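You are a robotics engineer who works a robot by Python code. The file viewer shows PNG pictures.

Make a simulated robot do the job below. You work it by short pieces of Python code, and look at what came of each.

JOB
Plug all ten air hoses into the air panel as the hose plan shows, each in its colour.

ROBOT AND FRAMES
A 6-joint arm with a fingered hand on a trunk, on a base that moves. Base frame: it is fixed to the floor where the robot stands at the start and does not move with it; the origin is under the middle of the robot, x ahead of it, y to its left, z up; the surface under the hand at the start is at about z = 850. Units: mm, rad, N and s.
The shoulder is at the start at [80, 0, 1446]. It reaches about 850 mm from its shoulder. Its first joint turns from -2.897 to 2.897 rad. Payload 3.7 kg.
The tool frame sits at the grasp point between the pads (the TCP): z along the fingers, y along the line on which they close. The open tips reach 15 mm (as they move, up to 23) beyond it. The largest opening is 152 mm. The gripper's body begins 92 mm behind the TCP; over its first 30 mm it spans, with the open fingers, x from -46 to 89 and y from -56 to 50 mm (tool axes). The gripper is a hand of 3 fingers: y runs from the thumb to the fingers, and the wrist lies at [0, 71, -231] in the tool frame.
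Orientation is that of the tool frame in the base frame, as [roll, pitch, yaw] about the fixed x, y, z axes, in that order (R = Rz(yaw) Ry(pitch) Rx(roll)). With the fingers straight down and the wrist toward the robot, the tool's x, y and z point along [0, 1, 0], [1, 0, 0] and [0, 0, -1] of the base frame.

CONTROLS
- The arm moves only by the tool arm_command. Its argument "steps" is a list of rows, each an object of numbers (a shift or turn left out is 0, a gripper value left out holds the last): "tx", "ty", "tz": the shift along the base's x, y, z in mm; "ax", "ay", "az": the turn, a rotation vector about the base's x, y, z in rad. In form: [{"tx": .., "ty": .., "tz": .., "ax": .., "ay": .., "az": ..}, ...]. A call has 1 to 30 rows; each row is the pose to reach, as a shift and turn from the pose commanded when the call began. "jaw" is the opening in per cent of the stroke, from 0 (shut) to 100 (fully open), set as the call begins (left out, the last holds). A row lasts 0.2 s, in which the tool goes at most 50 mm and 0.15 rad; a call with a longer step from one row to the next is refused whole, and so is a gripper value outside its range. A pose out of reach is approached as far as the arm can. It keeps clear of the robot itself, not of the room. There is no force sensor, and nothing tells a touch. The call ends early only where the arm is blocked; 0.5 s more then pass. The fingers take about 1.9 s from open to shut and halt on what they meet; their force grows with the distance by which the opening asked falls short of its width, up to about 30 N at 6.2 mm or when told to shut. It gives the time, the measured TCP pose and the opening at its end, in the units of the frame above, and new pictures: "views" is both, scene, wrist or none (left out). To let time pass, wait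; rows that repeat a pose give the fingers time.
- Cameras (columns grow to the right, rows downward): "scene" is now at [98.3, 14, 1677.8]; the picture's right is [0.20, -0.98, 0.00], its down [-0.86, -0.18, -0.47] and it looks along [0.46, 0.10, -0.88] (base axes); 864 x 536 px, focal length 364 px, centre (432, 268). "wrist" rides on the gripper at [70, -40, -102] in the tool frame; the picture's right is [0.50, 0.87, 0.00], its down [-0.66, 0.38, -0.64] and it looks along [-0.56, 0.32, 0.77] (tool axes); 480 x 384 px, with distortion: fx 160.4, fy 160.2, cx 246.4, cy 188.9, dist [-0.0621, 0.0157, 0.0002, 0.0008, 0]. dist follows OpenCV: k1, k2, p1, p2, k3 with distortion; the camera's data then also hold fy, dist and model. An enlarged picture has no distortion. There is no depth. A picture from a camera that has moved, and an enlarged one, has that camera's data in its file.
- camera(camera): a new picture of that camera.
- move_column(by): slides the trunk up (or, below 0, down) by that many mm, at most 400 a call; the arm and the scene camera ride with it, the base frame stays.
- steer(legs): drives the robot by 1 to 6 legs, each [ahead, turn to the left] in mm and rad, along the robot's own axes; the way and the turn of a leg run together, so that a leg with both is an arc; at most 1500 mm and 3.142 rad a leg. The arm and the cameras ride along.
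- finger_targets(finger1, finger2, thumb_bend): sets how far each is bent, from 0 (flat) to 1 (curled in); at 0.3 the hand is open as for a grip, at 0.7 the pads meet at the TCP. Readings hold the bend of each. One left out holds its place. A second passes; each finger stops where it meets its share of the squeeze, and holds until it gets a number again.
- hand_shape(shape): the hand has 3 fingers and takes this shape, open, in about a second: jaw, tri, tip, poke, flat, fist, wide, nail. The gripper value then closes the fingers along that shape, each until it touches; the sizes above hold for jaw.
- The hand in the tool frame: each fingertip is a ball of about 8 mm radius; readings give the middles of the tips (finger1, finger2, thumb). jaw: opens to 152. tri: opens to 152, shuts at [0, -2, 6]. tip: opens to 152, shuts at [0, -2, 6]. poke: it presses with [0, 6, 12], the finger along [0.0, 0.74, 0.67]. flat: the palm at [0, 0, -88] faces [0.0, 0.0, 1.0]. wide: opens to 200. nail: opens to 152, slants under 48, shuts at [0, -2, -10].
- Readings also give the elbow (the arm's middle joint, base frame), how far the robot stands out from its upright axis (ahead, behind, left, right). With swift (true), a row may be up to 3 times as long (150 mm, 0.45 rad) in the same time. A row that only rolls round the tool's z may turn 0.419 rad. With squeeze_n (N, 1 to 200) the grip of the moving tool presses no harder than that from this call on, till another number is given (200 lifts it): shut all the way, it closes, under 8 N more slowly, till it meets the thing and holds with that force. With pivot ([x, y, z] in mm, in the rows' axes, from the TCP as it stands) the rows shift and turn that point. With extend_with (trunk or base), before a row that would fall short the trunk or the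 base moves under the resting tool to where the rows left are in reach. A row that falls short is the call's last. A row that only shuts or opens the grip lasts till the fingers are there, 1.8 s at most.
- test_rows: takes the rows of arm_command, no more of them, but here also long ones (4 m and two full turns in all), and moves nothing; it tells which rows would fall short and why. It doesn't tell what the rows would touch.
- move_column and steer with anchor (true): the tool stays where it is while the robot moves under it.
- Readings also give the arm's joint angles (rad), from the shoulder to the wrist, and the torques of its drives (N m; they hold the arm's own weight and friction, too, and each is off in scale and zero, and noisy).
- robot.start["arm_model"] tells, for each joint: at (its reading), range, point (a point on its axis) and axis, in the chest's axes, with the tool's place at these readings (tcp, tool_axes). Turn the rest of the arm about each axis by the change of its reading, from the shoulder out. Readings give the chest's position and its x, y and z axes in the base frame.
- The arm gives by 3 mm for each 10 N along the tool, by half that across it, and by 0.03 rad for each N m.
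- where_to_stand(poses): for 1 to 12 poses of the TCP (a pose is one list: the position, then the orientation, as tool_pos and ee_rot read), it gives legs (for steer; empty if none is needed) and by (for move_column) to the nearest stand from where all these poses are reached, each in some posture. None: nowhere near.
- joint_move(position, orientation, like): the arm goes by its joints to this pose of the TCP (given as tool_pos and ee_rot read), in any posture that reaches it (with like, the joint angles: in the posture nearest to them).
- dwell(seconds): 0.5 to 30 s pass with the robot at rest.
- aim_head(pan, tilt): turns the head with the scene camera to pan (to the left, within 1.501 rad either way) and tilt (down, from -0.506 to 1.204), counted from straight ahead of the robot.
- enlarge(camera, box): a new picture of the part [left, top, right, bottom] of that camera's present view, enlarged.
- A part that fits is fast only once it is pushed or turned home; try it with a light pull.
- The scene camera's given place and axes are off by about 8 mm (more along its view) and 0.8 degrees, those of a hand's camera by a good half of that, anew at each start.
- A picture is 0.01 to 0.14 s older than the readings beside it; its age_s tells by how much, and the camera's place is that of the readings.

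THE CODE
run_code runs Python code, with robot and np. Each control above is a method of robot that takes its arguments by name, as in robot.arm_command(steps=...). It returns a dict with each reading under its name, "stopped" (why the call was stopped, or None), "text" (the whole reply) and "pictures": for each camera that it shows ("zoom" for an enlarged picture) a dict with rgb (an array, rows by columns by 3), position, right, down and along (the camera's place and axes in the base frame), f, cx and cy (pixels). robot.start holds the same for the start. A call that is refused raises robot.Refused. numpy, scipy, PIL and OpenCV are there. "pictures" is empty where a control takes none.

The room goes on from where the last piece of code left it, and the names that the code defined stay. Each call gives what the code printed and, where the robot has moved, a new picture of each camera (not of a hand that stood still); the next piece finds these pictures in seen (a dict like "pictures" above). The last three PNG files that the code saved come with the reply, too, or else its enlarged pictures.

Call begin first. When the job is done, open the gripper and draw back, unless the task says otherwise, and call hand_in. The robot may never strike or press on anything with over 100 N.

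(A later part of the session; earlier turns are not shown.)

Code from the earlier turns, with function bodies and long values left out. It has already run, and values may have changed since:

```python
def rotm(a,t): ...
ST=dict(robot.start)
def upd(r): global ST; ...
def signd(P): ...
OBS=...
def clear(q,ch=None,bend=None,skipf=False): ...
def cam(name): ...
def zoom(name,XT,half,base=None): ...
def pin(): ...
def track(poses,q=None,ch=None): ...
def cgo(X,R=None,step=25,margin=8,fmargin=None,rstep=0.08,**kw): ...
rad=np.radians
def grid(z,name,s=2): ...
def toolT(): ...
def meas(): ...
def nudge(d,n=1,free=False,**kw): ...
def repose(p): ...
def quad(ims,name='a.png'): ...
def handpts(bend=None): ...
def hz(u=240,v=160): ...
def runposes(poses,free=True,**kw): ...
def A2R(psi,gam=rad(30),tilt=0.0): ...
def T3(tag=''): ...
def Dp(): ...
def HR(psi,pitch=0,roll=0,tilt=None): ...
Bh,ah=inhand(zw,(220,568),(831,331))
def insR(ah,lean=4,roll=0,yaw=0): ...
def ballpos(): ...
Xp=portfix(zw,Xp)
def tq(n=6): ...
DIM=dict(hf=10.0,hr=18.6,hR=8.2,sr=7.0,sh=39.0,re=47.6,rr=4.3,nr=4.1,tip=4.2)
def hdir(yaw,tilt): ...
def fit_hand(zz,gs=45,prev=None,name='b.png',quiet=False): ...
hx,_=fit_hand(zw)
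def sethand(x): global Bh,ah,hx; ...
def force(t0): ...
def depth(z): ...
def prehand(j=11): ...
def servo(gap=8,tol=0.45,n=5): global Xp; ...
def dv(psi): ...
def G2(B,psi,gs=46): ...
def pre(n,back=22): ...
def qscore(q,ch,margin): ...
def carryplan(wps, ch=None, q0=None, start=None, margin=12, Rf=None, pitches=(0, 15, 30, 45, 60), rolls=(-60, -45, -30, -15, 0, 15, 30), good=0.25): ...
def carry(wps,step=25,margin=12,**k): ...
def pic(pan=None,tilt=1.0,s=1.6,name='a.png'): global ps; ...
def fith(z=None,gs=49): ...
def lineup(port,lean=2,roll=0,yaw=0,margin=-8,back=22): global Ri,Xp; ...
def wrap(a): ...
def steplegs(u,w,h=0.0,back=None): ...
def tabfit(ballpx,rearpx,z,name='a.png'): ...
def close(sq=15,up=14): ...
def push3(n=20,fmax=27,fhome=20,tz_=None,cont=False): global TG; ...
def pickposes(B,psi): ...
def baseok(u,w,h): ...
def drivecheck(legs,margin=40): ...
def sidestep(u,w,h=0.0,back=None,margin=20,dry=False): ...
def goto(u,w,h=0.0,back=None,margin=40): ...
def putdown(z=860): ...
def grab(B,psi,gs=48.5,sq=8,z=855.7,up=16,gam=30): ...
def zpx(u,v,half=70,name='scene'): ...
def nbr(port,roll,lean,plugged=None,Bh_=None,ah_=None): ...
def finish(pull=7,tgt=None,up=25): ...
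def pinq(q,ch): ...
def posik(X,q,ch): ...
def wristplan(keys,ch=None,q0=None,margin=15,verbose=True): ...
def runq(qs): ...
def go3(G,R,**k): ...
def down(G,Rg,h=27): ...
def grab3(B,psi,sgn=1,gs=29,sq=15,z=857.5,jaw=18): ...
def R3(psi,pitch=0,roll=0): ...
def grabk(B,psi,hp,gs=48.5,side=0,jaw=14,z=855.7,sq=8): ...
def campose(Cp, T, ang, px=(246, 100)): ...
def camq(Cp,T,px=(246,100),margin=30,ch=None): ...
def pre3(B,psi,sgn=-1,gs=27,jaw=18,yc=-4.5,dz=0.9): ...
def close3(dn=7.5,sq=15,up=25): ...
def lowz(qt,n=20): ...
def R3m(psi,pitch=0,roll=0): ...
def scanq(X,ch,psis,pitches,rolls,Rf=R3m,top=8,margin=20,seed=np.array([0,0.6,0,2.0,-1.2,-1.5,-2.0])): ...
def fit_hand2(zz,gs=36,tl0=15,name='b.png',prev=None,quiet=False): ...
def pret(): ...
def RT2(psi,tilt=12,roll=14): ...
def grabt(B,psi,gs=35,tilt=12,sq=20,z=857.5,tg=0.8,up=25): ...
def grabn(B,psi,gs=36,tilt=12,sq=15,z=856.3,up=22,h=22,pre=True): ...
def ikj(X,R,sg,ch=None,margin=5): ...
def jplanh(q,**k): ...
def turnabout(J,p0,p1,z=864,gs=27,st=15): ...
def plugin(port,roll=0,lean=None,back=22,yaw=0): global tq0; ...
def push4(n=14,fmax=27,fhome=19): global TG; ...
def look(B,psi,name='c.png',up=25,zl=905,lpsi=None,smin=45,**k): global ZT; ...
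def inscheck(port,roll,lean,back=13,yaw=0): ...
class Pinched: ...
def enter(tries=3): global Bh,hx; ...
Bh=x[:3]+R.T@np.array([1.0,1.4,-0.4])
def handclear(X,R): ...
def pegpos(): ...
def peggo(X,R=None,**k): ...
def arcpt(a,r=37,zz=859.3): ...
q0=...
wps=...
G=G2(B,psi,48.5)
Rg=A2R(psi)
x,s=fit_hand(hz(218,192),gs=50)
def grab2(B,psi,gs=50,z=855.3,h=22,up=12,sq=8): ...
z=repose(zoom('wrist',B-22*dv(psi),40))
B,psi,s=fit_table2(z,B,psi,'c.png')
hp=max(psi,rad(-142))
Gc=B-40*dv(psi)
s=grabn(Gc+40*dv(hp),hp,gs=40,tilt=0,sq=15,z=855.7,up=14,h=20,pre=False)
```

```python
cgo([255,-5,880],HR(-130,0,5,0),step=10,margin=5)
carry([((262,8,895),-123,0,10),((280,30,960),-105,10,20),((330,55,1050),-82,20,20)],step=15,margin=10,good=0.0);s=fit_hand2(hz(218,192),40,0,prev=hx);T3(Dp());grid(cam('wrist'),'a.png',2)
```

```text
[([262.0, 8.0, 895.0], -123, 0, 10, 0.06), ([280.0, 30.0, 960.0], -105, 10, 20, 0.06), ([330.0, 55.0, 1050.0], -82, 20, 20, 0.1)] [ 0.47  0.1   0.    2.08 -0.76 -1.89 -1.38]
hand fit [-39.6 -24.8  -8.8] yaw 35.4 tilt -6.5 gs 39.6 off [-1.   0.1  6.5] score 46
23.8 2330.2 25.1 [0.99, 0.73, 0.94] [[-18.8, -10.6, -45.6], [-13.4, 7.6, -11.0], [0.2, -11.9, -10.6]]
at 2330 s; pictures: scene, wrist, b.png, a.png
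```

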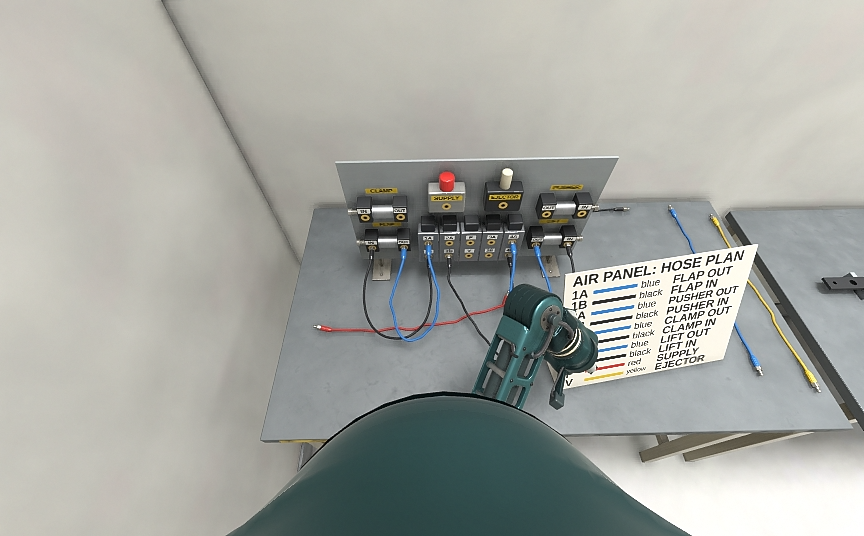

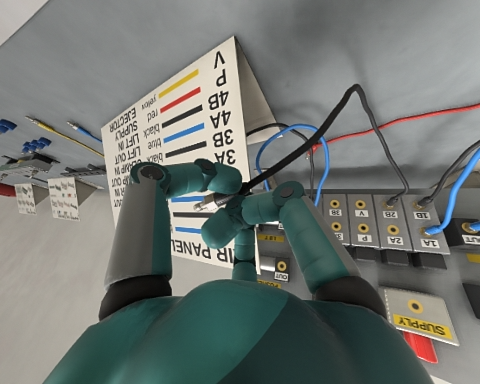

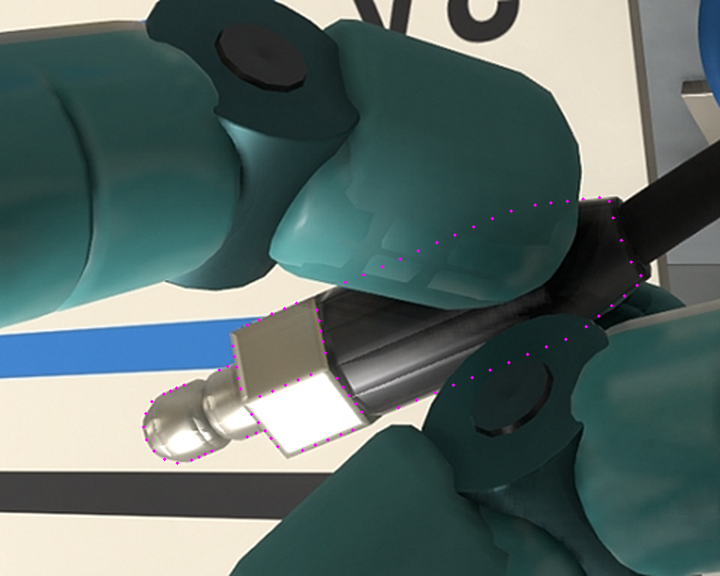

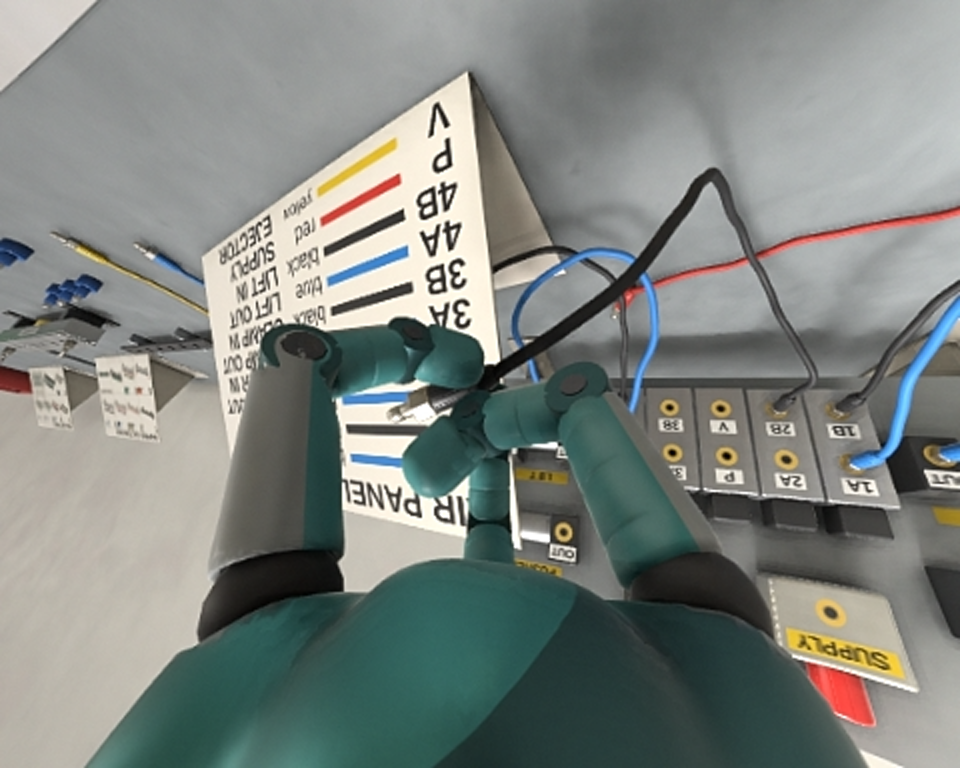

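```python
carry([((410,75,1145),-58,20,10),((500,45,1160),-35,12,0),((548,-15,1135),-10,8,0),((556,-27,1108),0,3,0)],step=15,margin=8,good=0.0)
s=fit_hand2(hz(218,192),40,-6,prev=hx);T3(Dp());grid(cam('wrist'),'a.png',2)
```

```text
[([410.0, 75.0, 1145.0], -58, 20, 10, 0.03), ([500.0, 45.0, 1160.0], -35, 12, 0, 0.12), ([548.0, -15.0, 1135.0], -10, 8, 0, 0.43), ([556.0, -27.0, 1108.0], 0, 3, 0, 0.41)] [ 0.52  0.9   0.    0.97 -0.33 -1.22 -2.59]
hand fit [-38.1 -25.2 -11.6] yaw 36.1 tilt -8.5 gs 38.7 off [-0.5 -0.5  4.9] score 49
23.8 2335.7 24.8 [0.99, 0.73, 0.94] [[-18.8, -10.6, -45.6], [-13.4, 7.6, -11.0], [0.2, -11.9, -10.6]]
at 2336 s; pictures: scene, wrist, b.png, a.png
```

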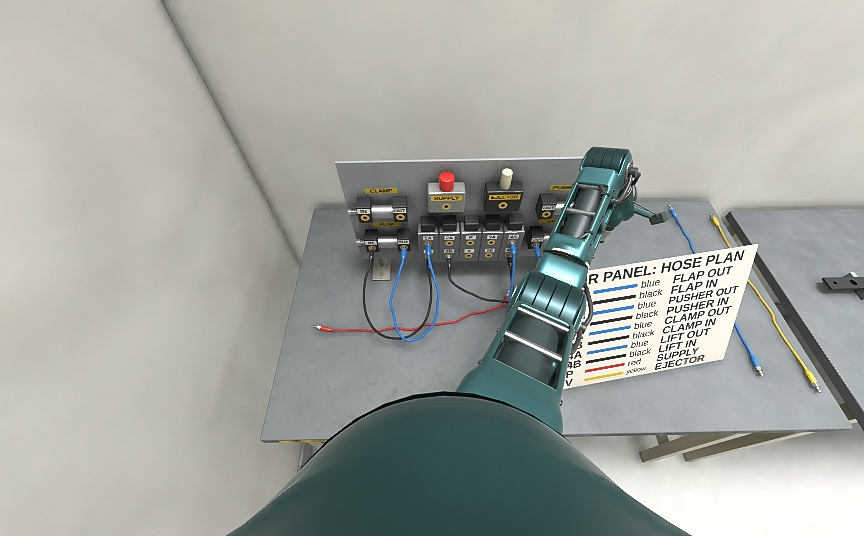

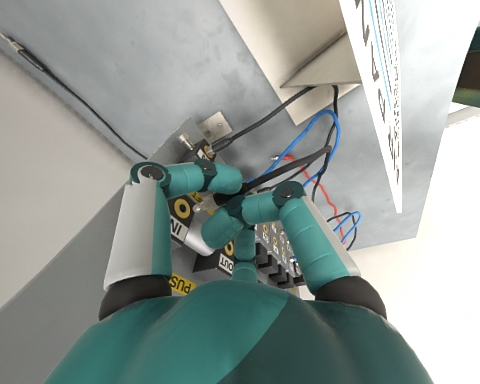

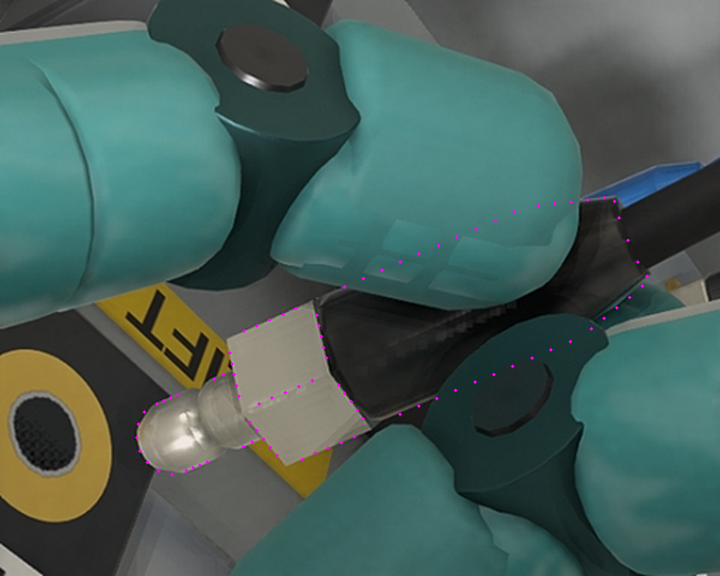

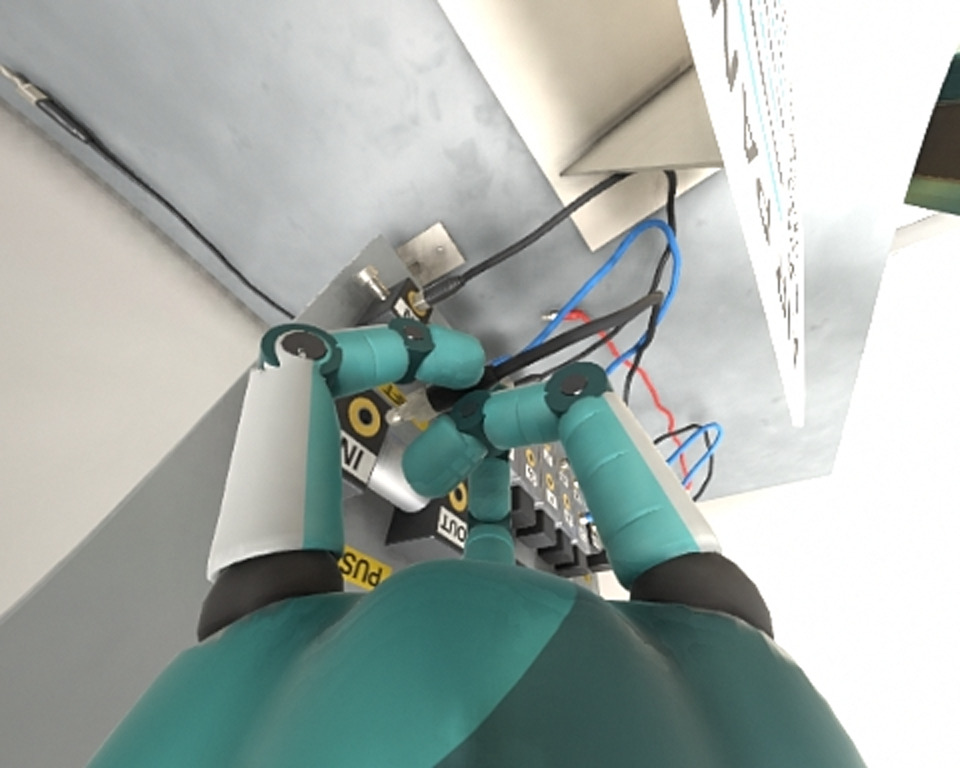

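```python
wl,wr=OBS['parts'][1][1],OBS['parts'][0][1]
OBS['parts']=([618.9,wr,915],[690,wl,1135]);OBS['parts2']=([618.9,100,1100],[690,332,1240])
lineup('PUSHER IN',lean=-4,roll=5,back=16);tq0=tq(2);print(servo());ok=enter()
z0=hz(205,200);grid(z0,'a.png',1.5);print(depth(z0),Dp())
```

```text
ring [ 617.3  -30.2 1102.3] 67
hand fit [-36.8 -25.4 -13.2] yaw 35.6 tilt -9.1 gs 38.0 off [ 0.3 -1.4  3.6] score 47
ring [ 618.2  -29.1 1103.2] 68
Traceback (most recent call last):
  File "code137", line 14, in lineup
    ballgo(Xp+[-7,0,0],Ri,step=4,margin=margin,fmargin=-25,free=False)
    ~~~~~~^^^^^^^^^^^^^^^^^^^^^^^^^^^^^^^^^^^^^^^^^^^^^^^^^^^^^^^^^^^^
  File "code84", line 8, in ballgo
    return cgo(np.array(X,float)+R@(PINCH-Bh),R,**k)
  File "code30", line 26, in cgo
    poses=cpath(X,R,step,rstep);qs=track(poses)
                                   ~~~~~^^^^^^^
  File "code30", line 14, in track
    assert e<1.0,('unreachable',p.round(),q2.round(2),e)
           ^^^^^
AssertionError: ('unreachable', array([ 563.,  -30., 1093.]), array([ 0.53,  1.21,  0.  ,  0.3 , -0.27, -0.99, -2.64]), np.float64(2.6047960110332973))
at 2338 s; pictures: scene, wrist, b.png
```

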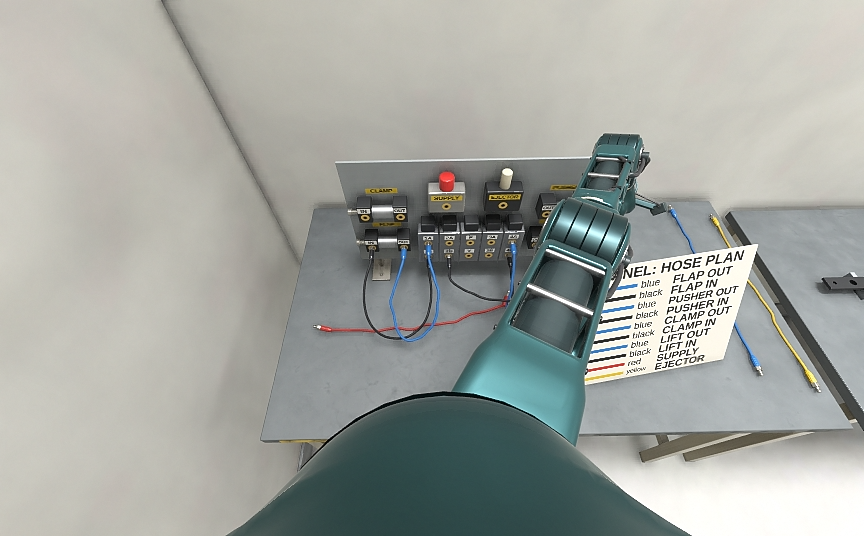

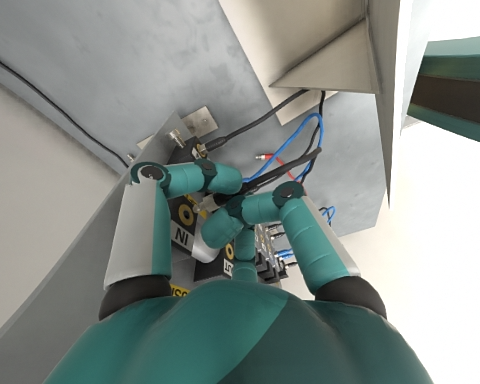

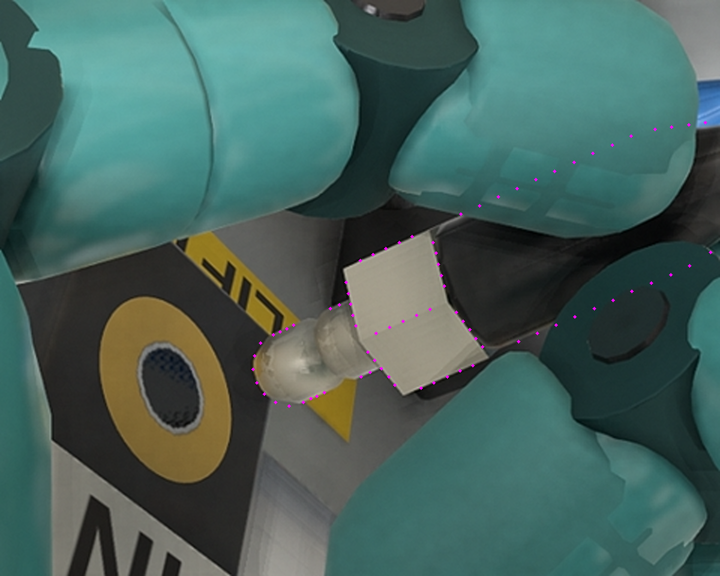

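```python
X,R=pin();cgo(X+[-12,0,2],HR(5,3,5,0),step=4,rstep=0.03,margin=-8,fmargin=-20)
sidestep(25,240,-0.7,margin=5);print(ST['joint angles'])
fit_hand2(hz(218,192),38,-8,prev=hx)
lineup('PUSHER IN',lean=-4,roll=5,back=16);tq0=tq(2);print(servo());ok=enter()
z0=hz(205,200);grid(z0,'a.png',1.5);print(depth(z0),Dp())
```

```text
rob [ 23.54 235.32  -0.69] hand [ 554.  -30. 1103.] None
[-0.284, 0.588, 0.0, 1.611, -0.258, -1.588, -2.649]
hand fit [-37.  -25.5 -14.1] yaw 36.2 tilt -11.0 gs 38.3 off [-0.1 -1.2  4. ] score 47
ring [ 617.4  -29.4 1101.8] 66
hand fit [-36.9 -25.4 -14.3] yaw 36.1 tilt -11.1 gs 38.2 off [-0.1 -1.2  3.8] score 48
ring [ 617.6  -28.9 1101.7] 54
servo err [-0.7 -0.6  0.3]
servo err [-0.4 -0.1  0.7]
servo err [-0.2  0.1  0.4]
True
-0.3:[-1.6, -0.9, -0.2] F4 1.2:[-0.5, 0.1, -0.1] F5 2.7:[0.3, -0.7, 0.2] F7 4.2:[0.7, -0.2, -0.2] F8 5.7:[1.8, 0.0, 0.0] F8 IN
(array([ 2.1,  0.3, -0.4]), 42) 24.2
at 2359 s; pictures: scene, wrist, b.png, a.png
```

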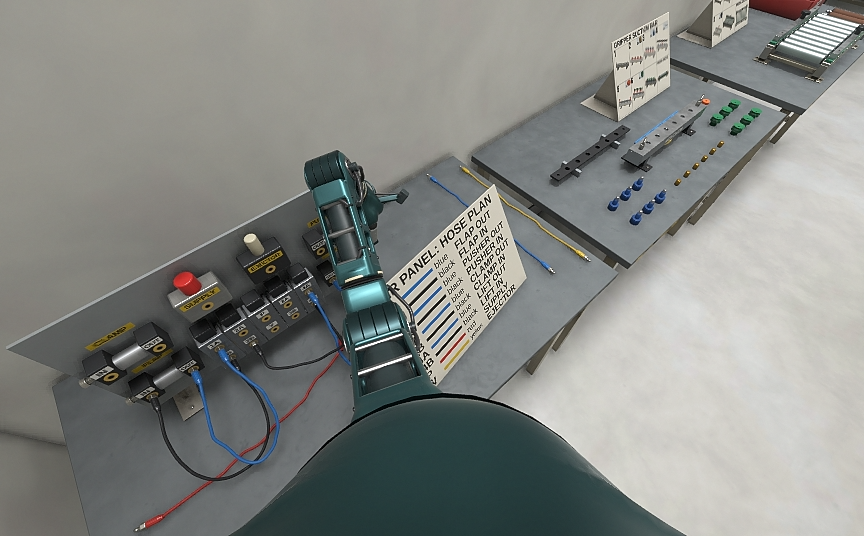

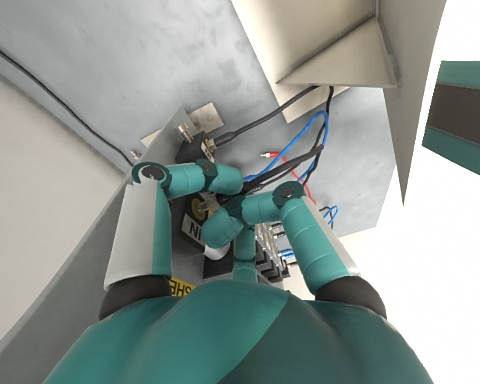

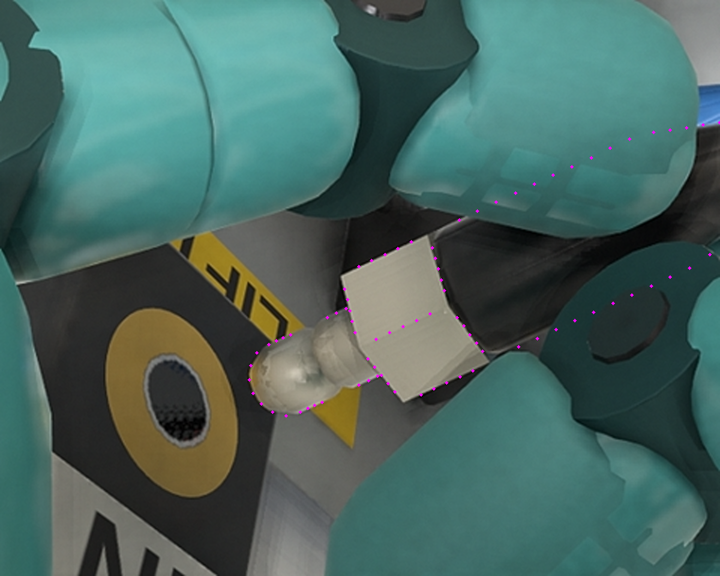

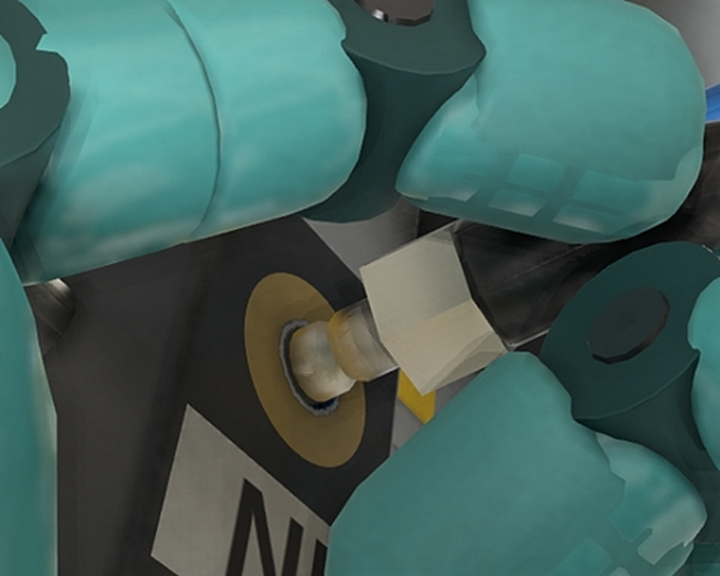

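```python
import inspect
z=hz(205,200);print(depth(z),force(tq0).round(1),Dp(),ST['fingertips'])
x,s=fit_hand(z,prev=hx,name='b.png');print(x.round(2),s,hx.round(2))
p,R=toolT();print(R@hdir(x[3],x[4]))
z2=zoom('scene',Xp-[30,0,0],70)
grid(z,'c.png',1.5);grid(z2,'a.png',1)
```

```text
(array([ 2.1,  0.4, -0.4]), 41) [8.1 0.4 1.6] 24.2 [[-18.8, -10.6, -45.6], [-12.9, 8.4, -9.7], [0.2, -11.9, -10.6]]
hand fit [-35.2 -25.6 -15.6] yaw 39.1 tilt -14.6 gs 37.6 off [-0.7 -0.9  4.1] score 23
[-35.2  -25.56 -15.56   0.68  -0.26   0.05] 22.795593524296905 [-36.94 -25.44 -14.32   0.63  -0.19   0.06]
[ 0.982 -0.066  0.179]
at 2359 s; pictures: b.png, c.png, a.png
```

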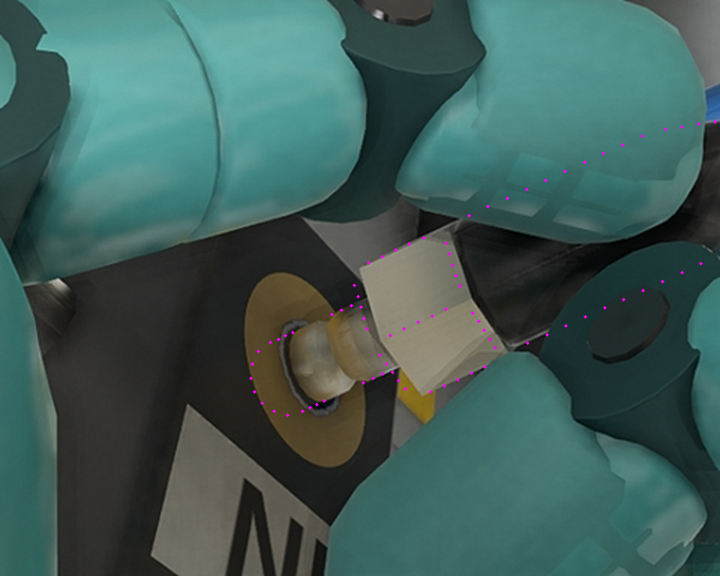

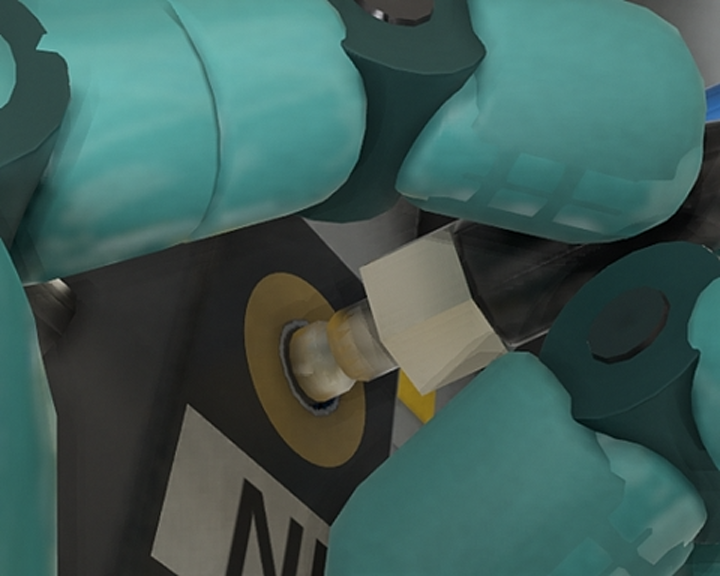

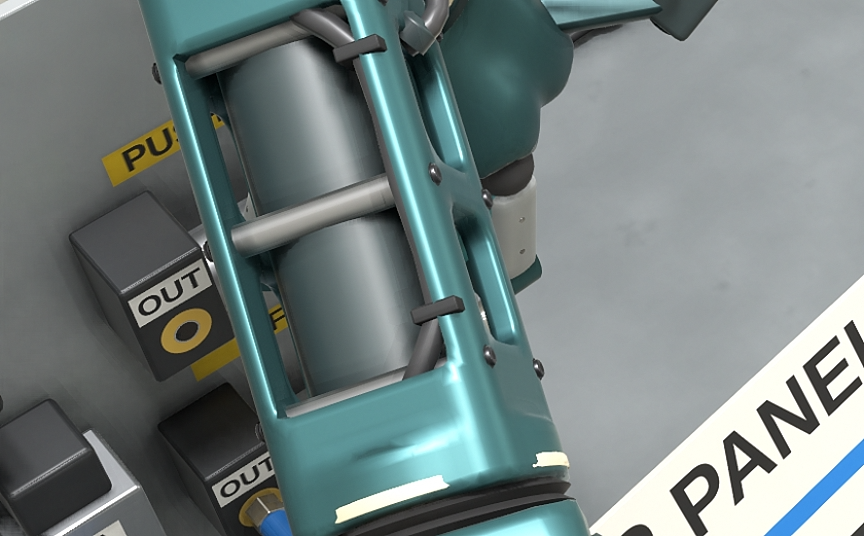

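```python
for lean in (-7,-4,-2,0,2,4):
    try: print(lean,inscheck('PUSHER IN',5,lean))
    except Exception as e: print(lean,e)
p,R=toolT();print(R@ah,R.round(2))
print(OBS)
```

```text
-7 ([np.float64(63.2), np.float64(69.0), np.float64(87.6)], (95.1, 'LIFT IN', 26))
-4 ([np.float64(61.6), np.float64(67.4), np.float64(86.1)], (93.1, 'LIFT IN', 26))
-2 ([np.float64(60.6), np.float64(66.5), np.float64(84.8)], (91.8, 'LIFT IN', 26))
0 ([np.float64(59.6), np.float64(65.1), np.float64(83.0)], (90.5, 'LIFT IN', 26))
2 ([np.float64(57.6), np.float64(63.2), np.float64(81.2)], (89.1, 'LIFT IN', 26))
4 ([np.float64(55.8), np.float64(61.4), np.float64(77.2)], (87.8, 'LIFT IN', 26))
[ 0.992 -0.011  0.123] [[-0.81 -0.59 -0.07]
 [-0.59  0.8   0.09]
 [ 0.    0.11 -0.99]]
{'table': ([214, -624, 800], [915, 682, 850]), 'plate': ([668, np.float64(-89.16834050513185), 850], [690, np.float64(520.8316594948682), 1245]), 'parts': ([618.9, np.float64(-84.16834050513185), 915], [690, np.float64(515.8316594948682), 1135]), 'wallL': ([-3000, 815, 0], [3000, 2000, 3000]), 'wallB': ([1010, -3000, 0], [2000, 3000, 3000]), 'table2': ([200, -2200, 800], [960, -660, 900]), 'under': ([214, -2200, 0], [915, 682, 800]), 'floor': ([-5000, -5000, -100], [5000, 5000, 0]), 'parts2': ([618.9, 100, 1100], [690, 332, 1240])}
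at 2359 s; pictures: none, as the robot has not moved
```

```python
H=handpts();print(len(H))
for lean in (-7,-4,-2,0,2,4):
    R=insR(ah,lean,5,0);p=Xp+[11,0,0]-R@Bh;A=p+H[:,:3]@R.T;d=signd(A)-H[:,3];o=np.argsort(d)[:5]
    print(lean,[(int(i),round(d[i],1),A[i].round(0).tolist()) for i in o])
print(Xp,ST['joint angles'])
```

```text
36
-7 [(2, np.float64(84.9), [565.0, -35.0, 1126.0]), (1, np.float64(87.3), [564.0, -37.0, 1146.0]), (0, np.float64(93.2), [562.0, -39.0, 1165.0]), (3, np.float64(94.7), [575.0, -34.0, 1125.0]), (34, np.float64(97.9), [561.0, -118.0, 1200.0])]
-4 [(2, np.float64(83.4), [564.0, -35.0, 1123.0]), (1, np.float64(84.1), [561.0, -37.0, 1143.0]), (0, np.float64(88.7), [559.0, -39.0, 1162.0]), (34, np.float64(91.7), [556.0, -117.0, 1197.0]), (3, np.float64(93.3), [574.0, -33.0, 1122.0])]
-2 [(1, np.float64(82.1), [560.0, -37.0, 1140.0]), (2, np.float64(82.6), [564.0, -34.0, 1120.0]), (0, np.float64(85.8), [557.0, -39.0, 1159.0]), (34, np.float64(87.5), [553.0, -117.0, 1194.0]), (3, np.float64(92.6), [573.0, -33.0, 1120.0])]
0 [(1, np.float64(80.2), [559.0, -36.0, 1138.0]), (2, np.float64(81.8), [563.0, -34.0, 1118.0]), (0, np.float64(82.9), [555.0, -38.0, 1157.0]), (34, np.float64(83.3), [549.0, -117.0, 1191.0]), (29, np.float64(88.6), [553.0, -39.0, 1196.0])]
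2 [(1, np.float64(78.5), [558.0, -36.0, 1135.0]), (34, np.float64(79.1), [546.0, -117.0, 1189.0]), (0, np.float64(80.1), [553.0, -38.0, 1154.0]), (2, np.float64(81.2), [563.0, -34.0, 1116.0]), (29, np.float64(84.5), [550.0, -39.0, 1193.0])]
4 [(34, np.float64(74.9), [543.0, -117.0, 1186.0]), (1, np.float64(76.8), [557.0, -36.0, 1133.0]), (0, np.float64(77.4), [551.0, -38.0, 1152.0]), (29, np.float64(80.4), [546.0, -38.0, 1191.0]), (2, np.float64(80.8), [562.0, -34.0, 1114.0])]
[ 617.4    -29.375 1102.958] [-0.326, 0.726, 0.0, 1.342, -0.305, -1.562, -2.655]
at 2359 s; pictures: none, as the robot has not moved
```

```python
for lean in (-4,-7,-10,-13):
    R=insR(ah,lean,5,0);p=Xp+[11,0,0]-R@Bh;q=track([(p,R)])[0]
    A=p+H[:,:3]@R.T;fr=A[:,0]+H[:,3];o=np.argsort(-fr)[:6]
    print(lean,clear(q,skipf=True),clear(q),[(int(i),round(fr[i]),A[i].round(0).tolist()) for i in o],np.round(q,2))
```

```text
-4 (27.8, 'plate', 37) (-7.9, 'parts', 30) [(27, 640, [593.0, -43.0, 1216.0]), (28, 634, [608.0, -63.0, 1196.0]), (31, 631, [589.0, -36.0, 1244.0]), (30, 628, [600.0, -10.0, 1201.0]), (20, 627, [617.0, -76.0, 1120.0]), (19, 625, [614.0, -72.0, 1139.0])] [-0.33  0.75  0.    1.29 -0.31 -1.54 -2.64]
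-7 (21.8, 'plate', 37) (-9.0, 'parts', 30) [(27, 646, [599.0, -43.0, 1217.0]), (28, 639, [613.0, -63.0, 1197.0]), (31, 638, [596.0, -37.0, 1246.0]), (30, 633, [605.0, -10.0, 1202.0]), (20, 628, [618.0, -76.0, 1121.0]), (19, 627, [616.0, -72.0, 1140.0])] [-0.34  0.79  0.    1.22 -0.33 -1.56 -2.65]
-10 (15.8, 'plate', 37) (-10.2, 'parts', 30) [(27, 652, [605.0, -43.0, 1219.0]), (31, 646, [604.0, -37.0, 1247.0]), (28, 644, [618.0, -63.0, 1197.0]), (30, 638, [610.0, -10.0, 1203.0]), (32, 633, [597.0, -23.0, 1278.0]), (20, 629, [619.0, -76.0, 1121.0])] [-0.35  0.84  0.    1.15 -0.34 -1.57 -2.66]
-13 (9.6, 'plate', 37) (-11.4, 'parts', 30) [(27, 658, [611.0, -43.0, 1220.0]), (31, 653, [611.0, -37.0, 1248.0]), (28, 649, [623.0, -63.0, 1198.0]), (30, 643, [615.0, -10.0, 1204.0]), (32, 642, [606.0, -23.0, 1279.0]), (33, 637, [599.0, -8.0, 1308.0])] [-0.35  0.88  0.    1.06 -0.36 -1.58 -2.67]
at 2359 s; pictures: none, as the robot has not moved
```

```python
x,s=fit_hand(hz(205,200),prev=hx,name=None);
p,R=toolT();Bw=p+R@np.array([-35.6,-25.5,-15.3]);print(Bw-Xp)
Rn=rotm(np.array([0,1.,0]),rad(6))
poses=[]
for k in (1,2,3):
    Rk=rotm(np.array([0,1.,0]),rad(2*k));poses.append((Bw+Rk@(p-Bw)+np.array([-0.5*k,0,0]),Rk@R))
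print(poses[-1][1]@ah)
runposes(poses,free=False)
upd(robot.arm_command(steps=[{'tz':0.01}]*3,squeeze_n=28))
z=hz(205,200);print(depth(z),force(tq0).round(1),Dp())
x,s=fit_hand(z,prev=x,name='b.png');p,R=toolT();print(R@hdir(x[3],x[4]))
```

```text
hand fit [-35.2 -25.6 -15.6] yaw 39.3 tilt -14.9 gs 37.6 off [-0.7 -0.9  4.2] score 20
[ 4.676 -1.038  0.539]
[ 1.    -0.011  0.018]
(array([ 2.8, -0.3, -0.9]), 33) [4.5 0.  2.2] 24.2
hand fit [-34.6 -24.4 -15.7] yaw 37.6 tilt -14.7 gs 36.4 off [-0.3 -1.1  3.7] score 38
[ 0.996 -0.041  0.079]
at 2360 s; pictures: scene, wrist, b.png
```

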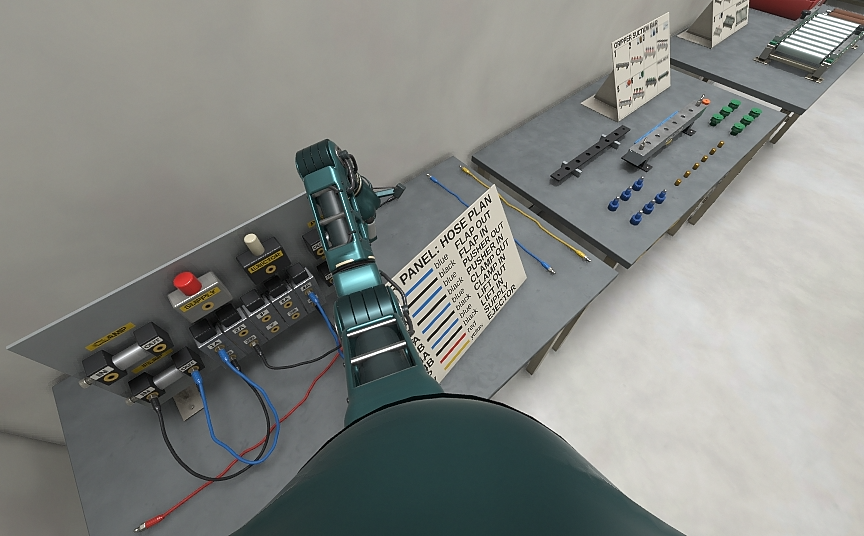

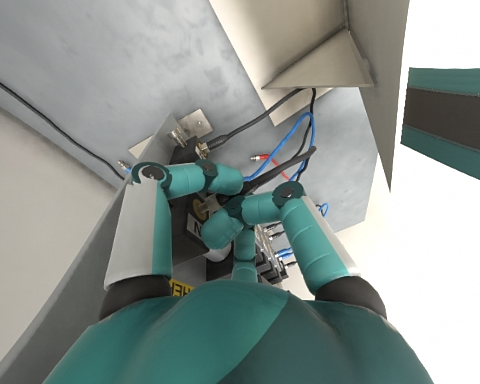

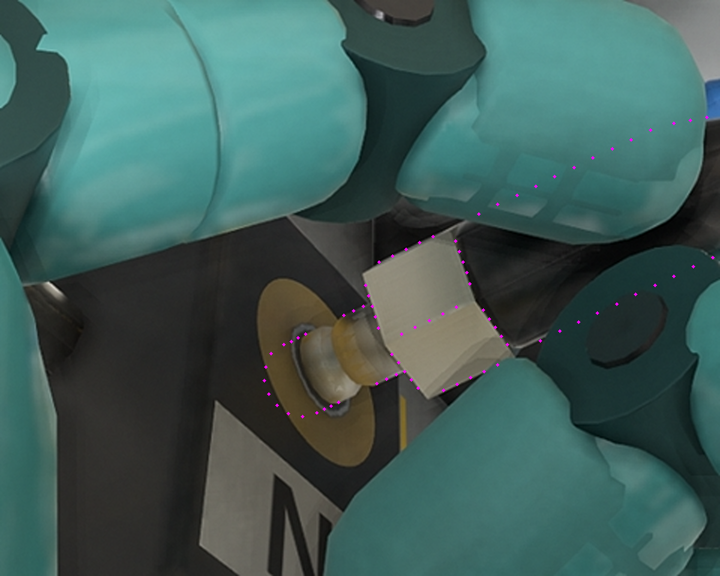

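```python
sethand(x);print(depth(hz(205,200)))
ok=push4(n=10,fmax=24,fhome=17)
```

```text
(array([ 0.4, -1.1,  1. ]), 36)
4:[0.5, -1.2, 0.8]/39 F6 D24.2
6:[1.5, -1.4, 0.5]/42 F8 D24.2
8:[2.9, -1.4, 0.8]/30 F8 D23.5
10:[4.4, -2.4, 3.1]/17 F8 D23.5
12:[6.4, -1.6, 2.4]/12 F10 D23.5
14:[9.8, -0.8, 2.8]/11 F8 D23.5
16:[10.7, -1.0, 5.9]/9 F10 D23.5
18:None/None F13 D23.5
20:None/None F10 D23.6
22:None/None F10 D23.5
NOT home [-2.   3.4]
at 2367 s; pictures: scene, wrist, a.png
```

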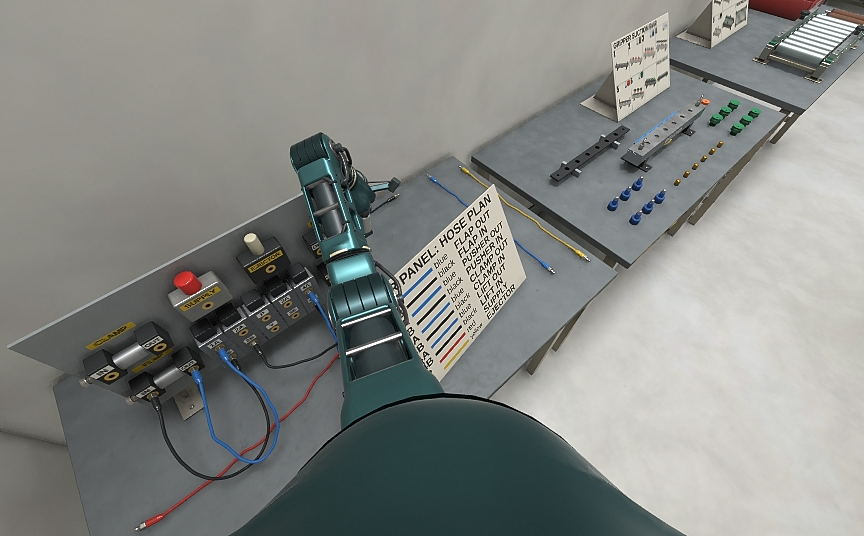

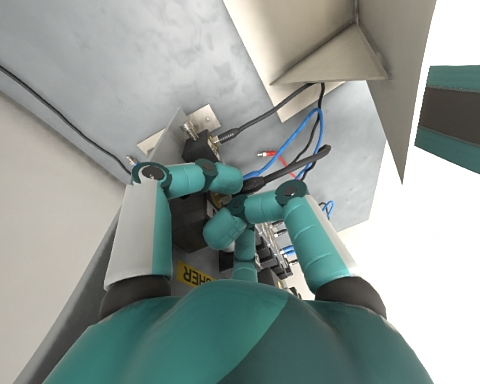

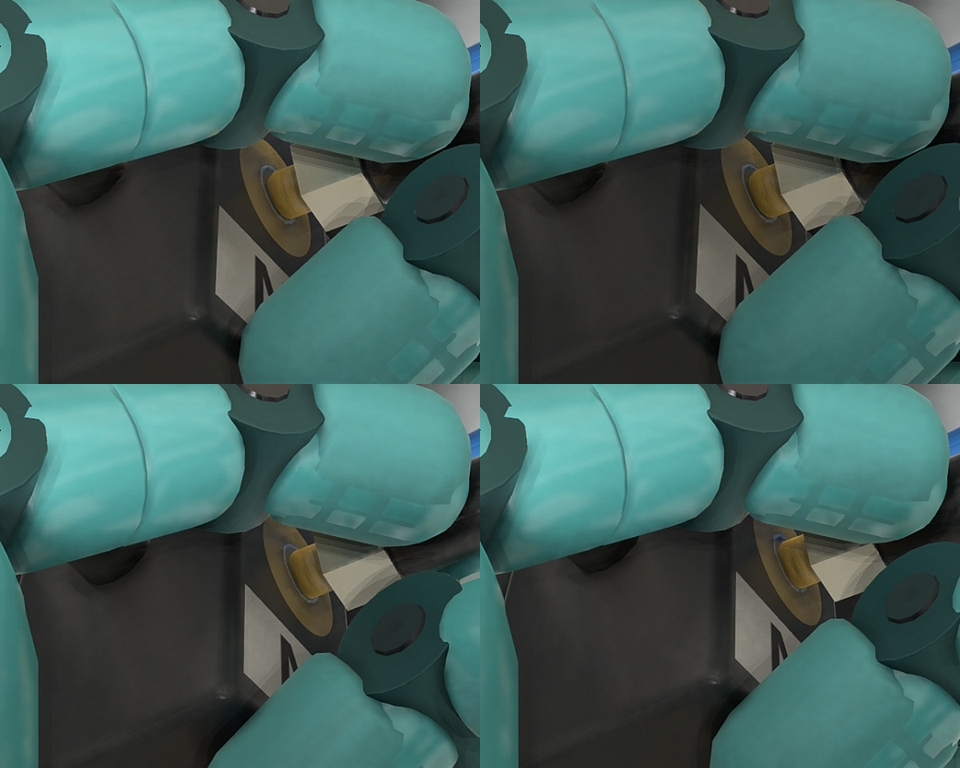

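```python
print(ST['fingertips'],ST['bend'],Dp(),force(tq0).round(1),(ballpos()-Xp).round(1))
z=zoom('wrist',Xp-[25,0,0],60);grid(z,'c.png',1.5)
x,s=fit_hand(hz(218,192),prev=hx,name='b.png')
```

```text
[[-17.0, -9.9, -46.9], [-13.6, 7.7, -8.9], [-0.4, -11.5, -11.8]] [1.0, 0.72, 0.94] 23.5 [10.3  0.6 -1.6] [21.8 -0.2  2.4]
hand fit [-36.5 -25.3 -14.1] yaw 37.4 tilt -15.7 gs 37.2 off [-1.  -1.6  6.4] score 12
at 2367 s; pictures: c.png, b.png
```

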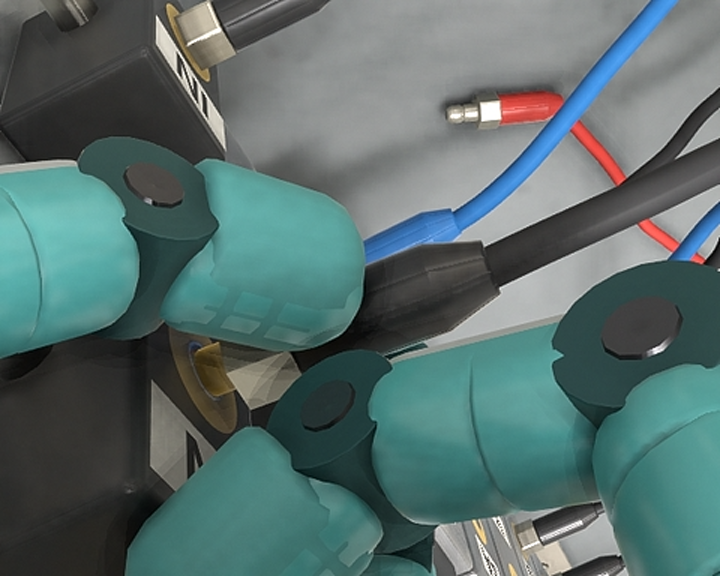

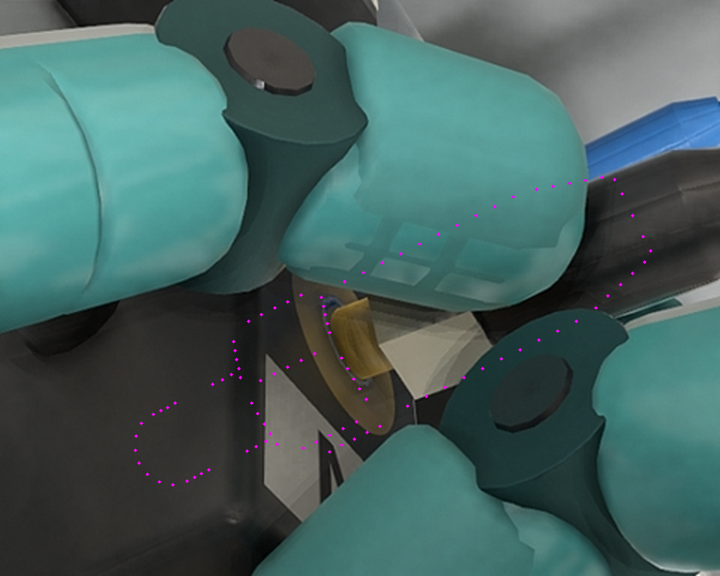

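```python
print(DIM)
nudge([-2,0,-0.7]);print(force(tq0).round(1))
nudge([-2,0,-0.7]);print(force(tq0).round(1),Dp(),ST['fingertips'])
z=hz(218,192);print(depth(z));grid(z,'c.png',1.5)
```

```text
{'hf': 10.0, 'hr': 19.0, 'hR': 7.45, 'sr': 6.48, 'sh': 39.6, 're': 47.7, 'rr': 4.1, 'nr': 3.5, 'tip': 3.85}
[ 8.5 -0.9 -2.1]
[ 7.   0.8 -3.2] 23.5 [[-17.0, -9.9, -46.9], [-13.6, 7.7, -8.9], [-0.4, -11.5, -11.8]]
None
at 2367 s; pictures: scene, wrist, c.png
```

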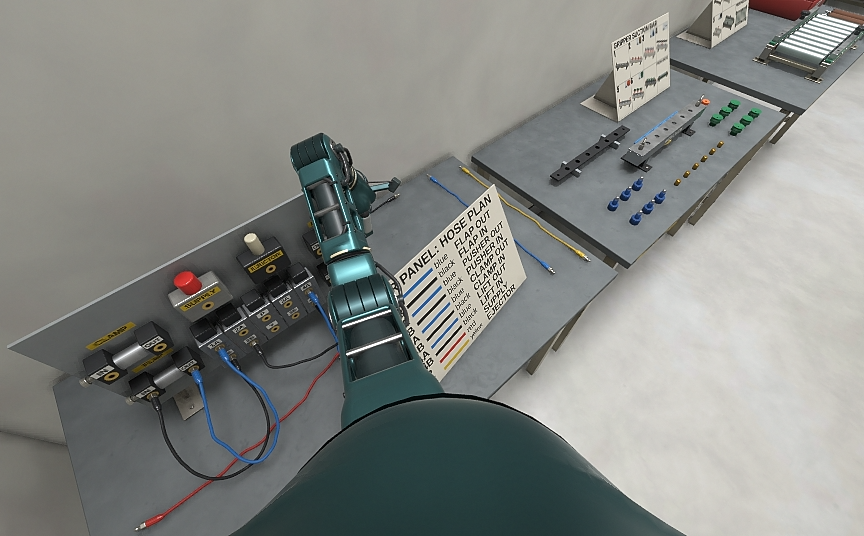

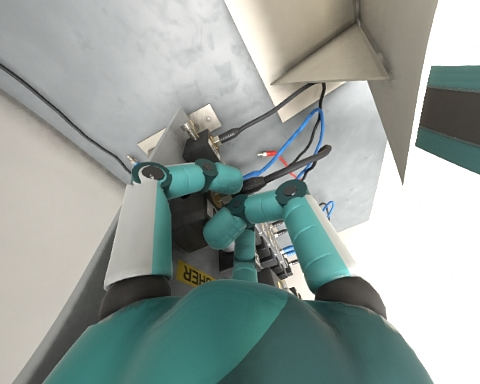

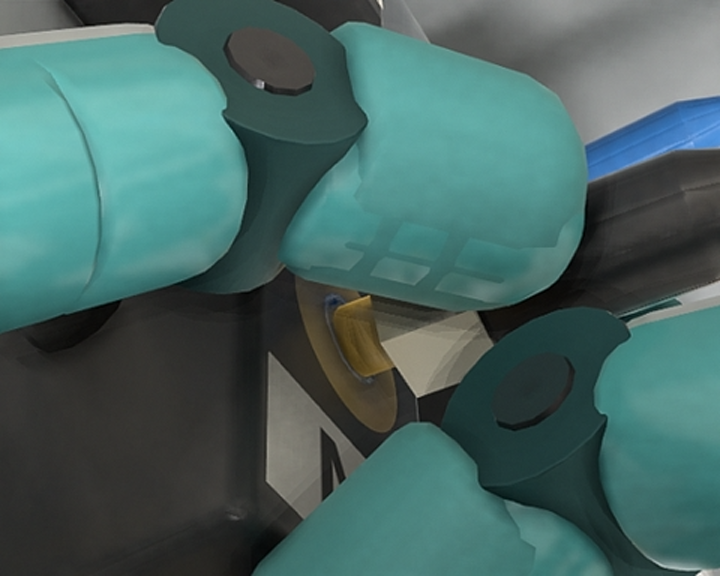

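```python
nudge([-2,0,-0.3])
upd(robot.arm_command(steps=[{'tz':0.01}]*5,squeeze_n=1.5));print(Dp(),force(tq0).round(1))
ims=[]
for i in range(4):
    nudge([-2.5,0,0]);z=hz(218,192);ims.append(z['rgb']);print((ballpos()-Xp).round(1),force(tq0).round(1),Dp(),depth(hz(205,200)))
quad(ims)
```

```text
24.1 [ 4.4  0.7 -2.1]
[13.3 -0.2  0.7] [ 0.5  0.5 -1.2] 24.1 None
[10.8 -0.2  0.7] [-3.4  0.5 -0.6] 24.1 None
[ 8.3 -0.2  0.7] [-3.1  1.6  0.7] 26.0 (array([11.6, -0.2,  1.1]), 10)
[ 5.8 -0.2  0.7] [-2.9  1.5  1.3] 26.1 (array([ 6.8, -1.5,  2.6]), 15)
at 2371 s; pictures: scene, wrist, a.png
```

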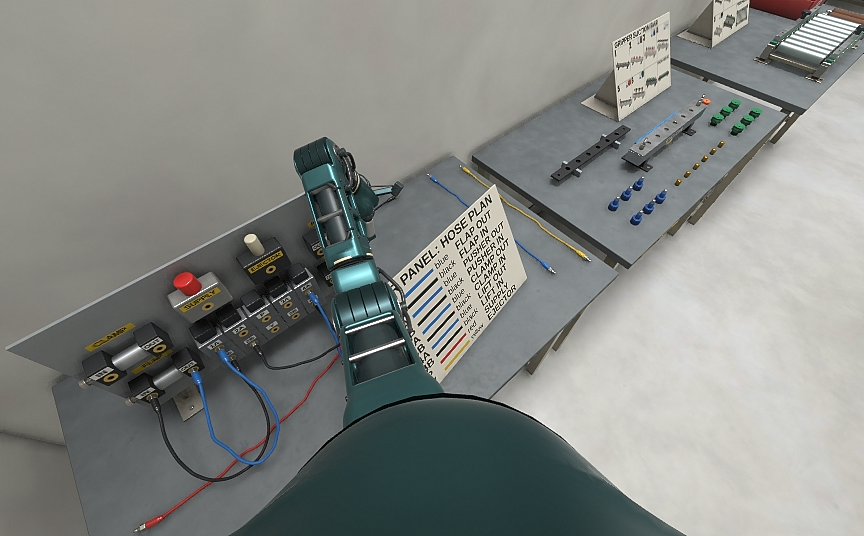

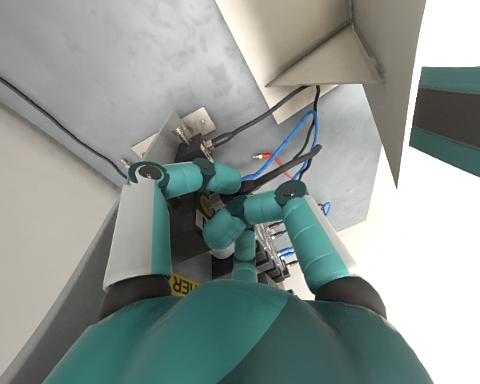

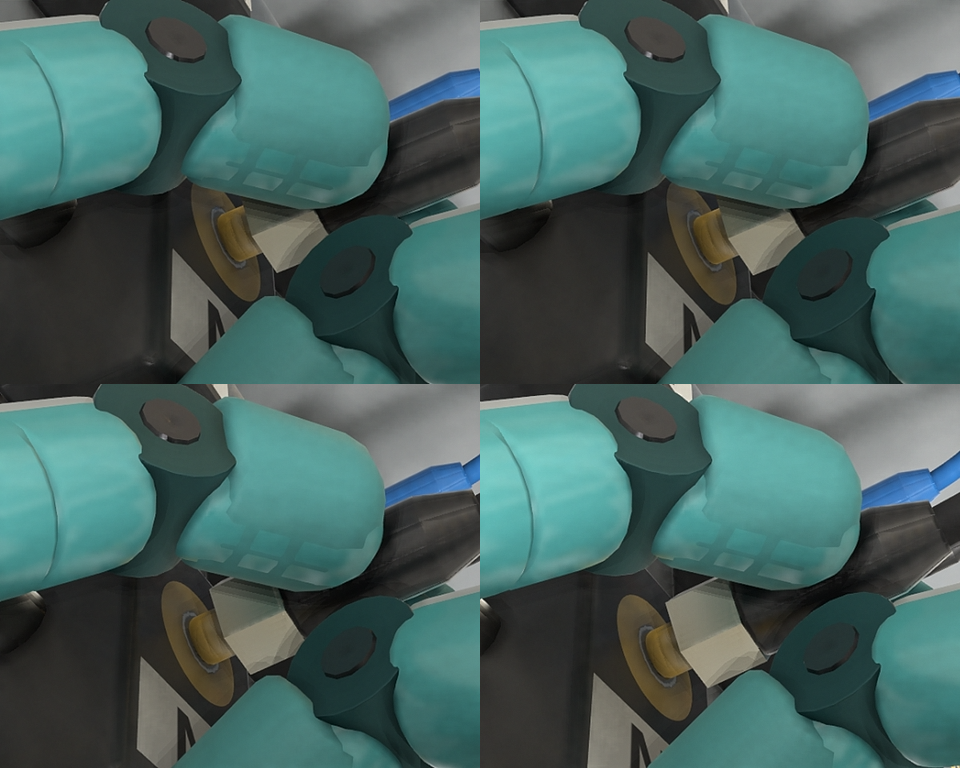

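```python
ims=[]
for i in range(3):
    nudge([-2.5,0,-0.2]);z=hz(218,192);ims.append(z['rgb']);print((ballpos()-Xp).round(1),force(tq0).round(1),Dp(),depth(hz(205,200)))
x,s=fit_hand(z,prev=hx,name='b.png');x,s=fit_hand(z,prev=x,name='b.png')
p,R=toolT();print(R@hdir(x[3],x[4]),p+R@x[:3]-Xp)
t=np.array(ST['fingertips']);print([(p+R@k-Xp).round(1) for k in t[1:]])
quad(ims)
```

```text
[ 3.3 -0.2  0.5] [-3.   1.1  0.9] 26.1 (array([ 3.1, -3.3,  2.9]), 14)
[ 0.8 -0.2  0.3] [-2.1  1.   0.8] 26.1 (array([ 2.4, -0.6, -0.1]), 31)
[-1.7 -0.2  0.1] [-2.2  1.6  0.3] 26.1 (array([-0.6, -0.4, -0.2]), 38)
hand fit [-34.3 -23.6 -15.6] yaw 37.7 tilt -16.2 gs 34.0 off [-0.6 -1.1  4.1] score 16
hand fit [-35.3 -22.8 -13.8] yaw 34.9 tilt -12.5 gs 34.1 off [-0.2 -1.2  3.8] score 15
[0.999 0.009 0.045] [-2.369  1.659 -1.541]
[array([-36.6,  14.9,   0. ]), array([-36.6, -11.1,   1.7])]
at 2373 s; pictures: scene, wrist, b.png, a.png
```

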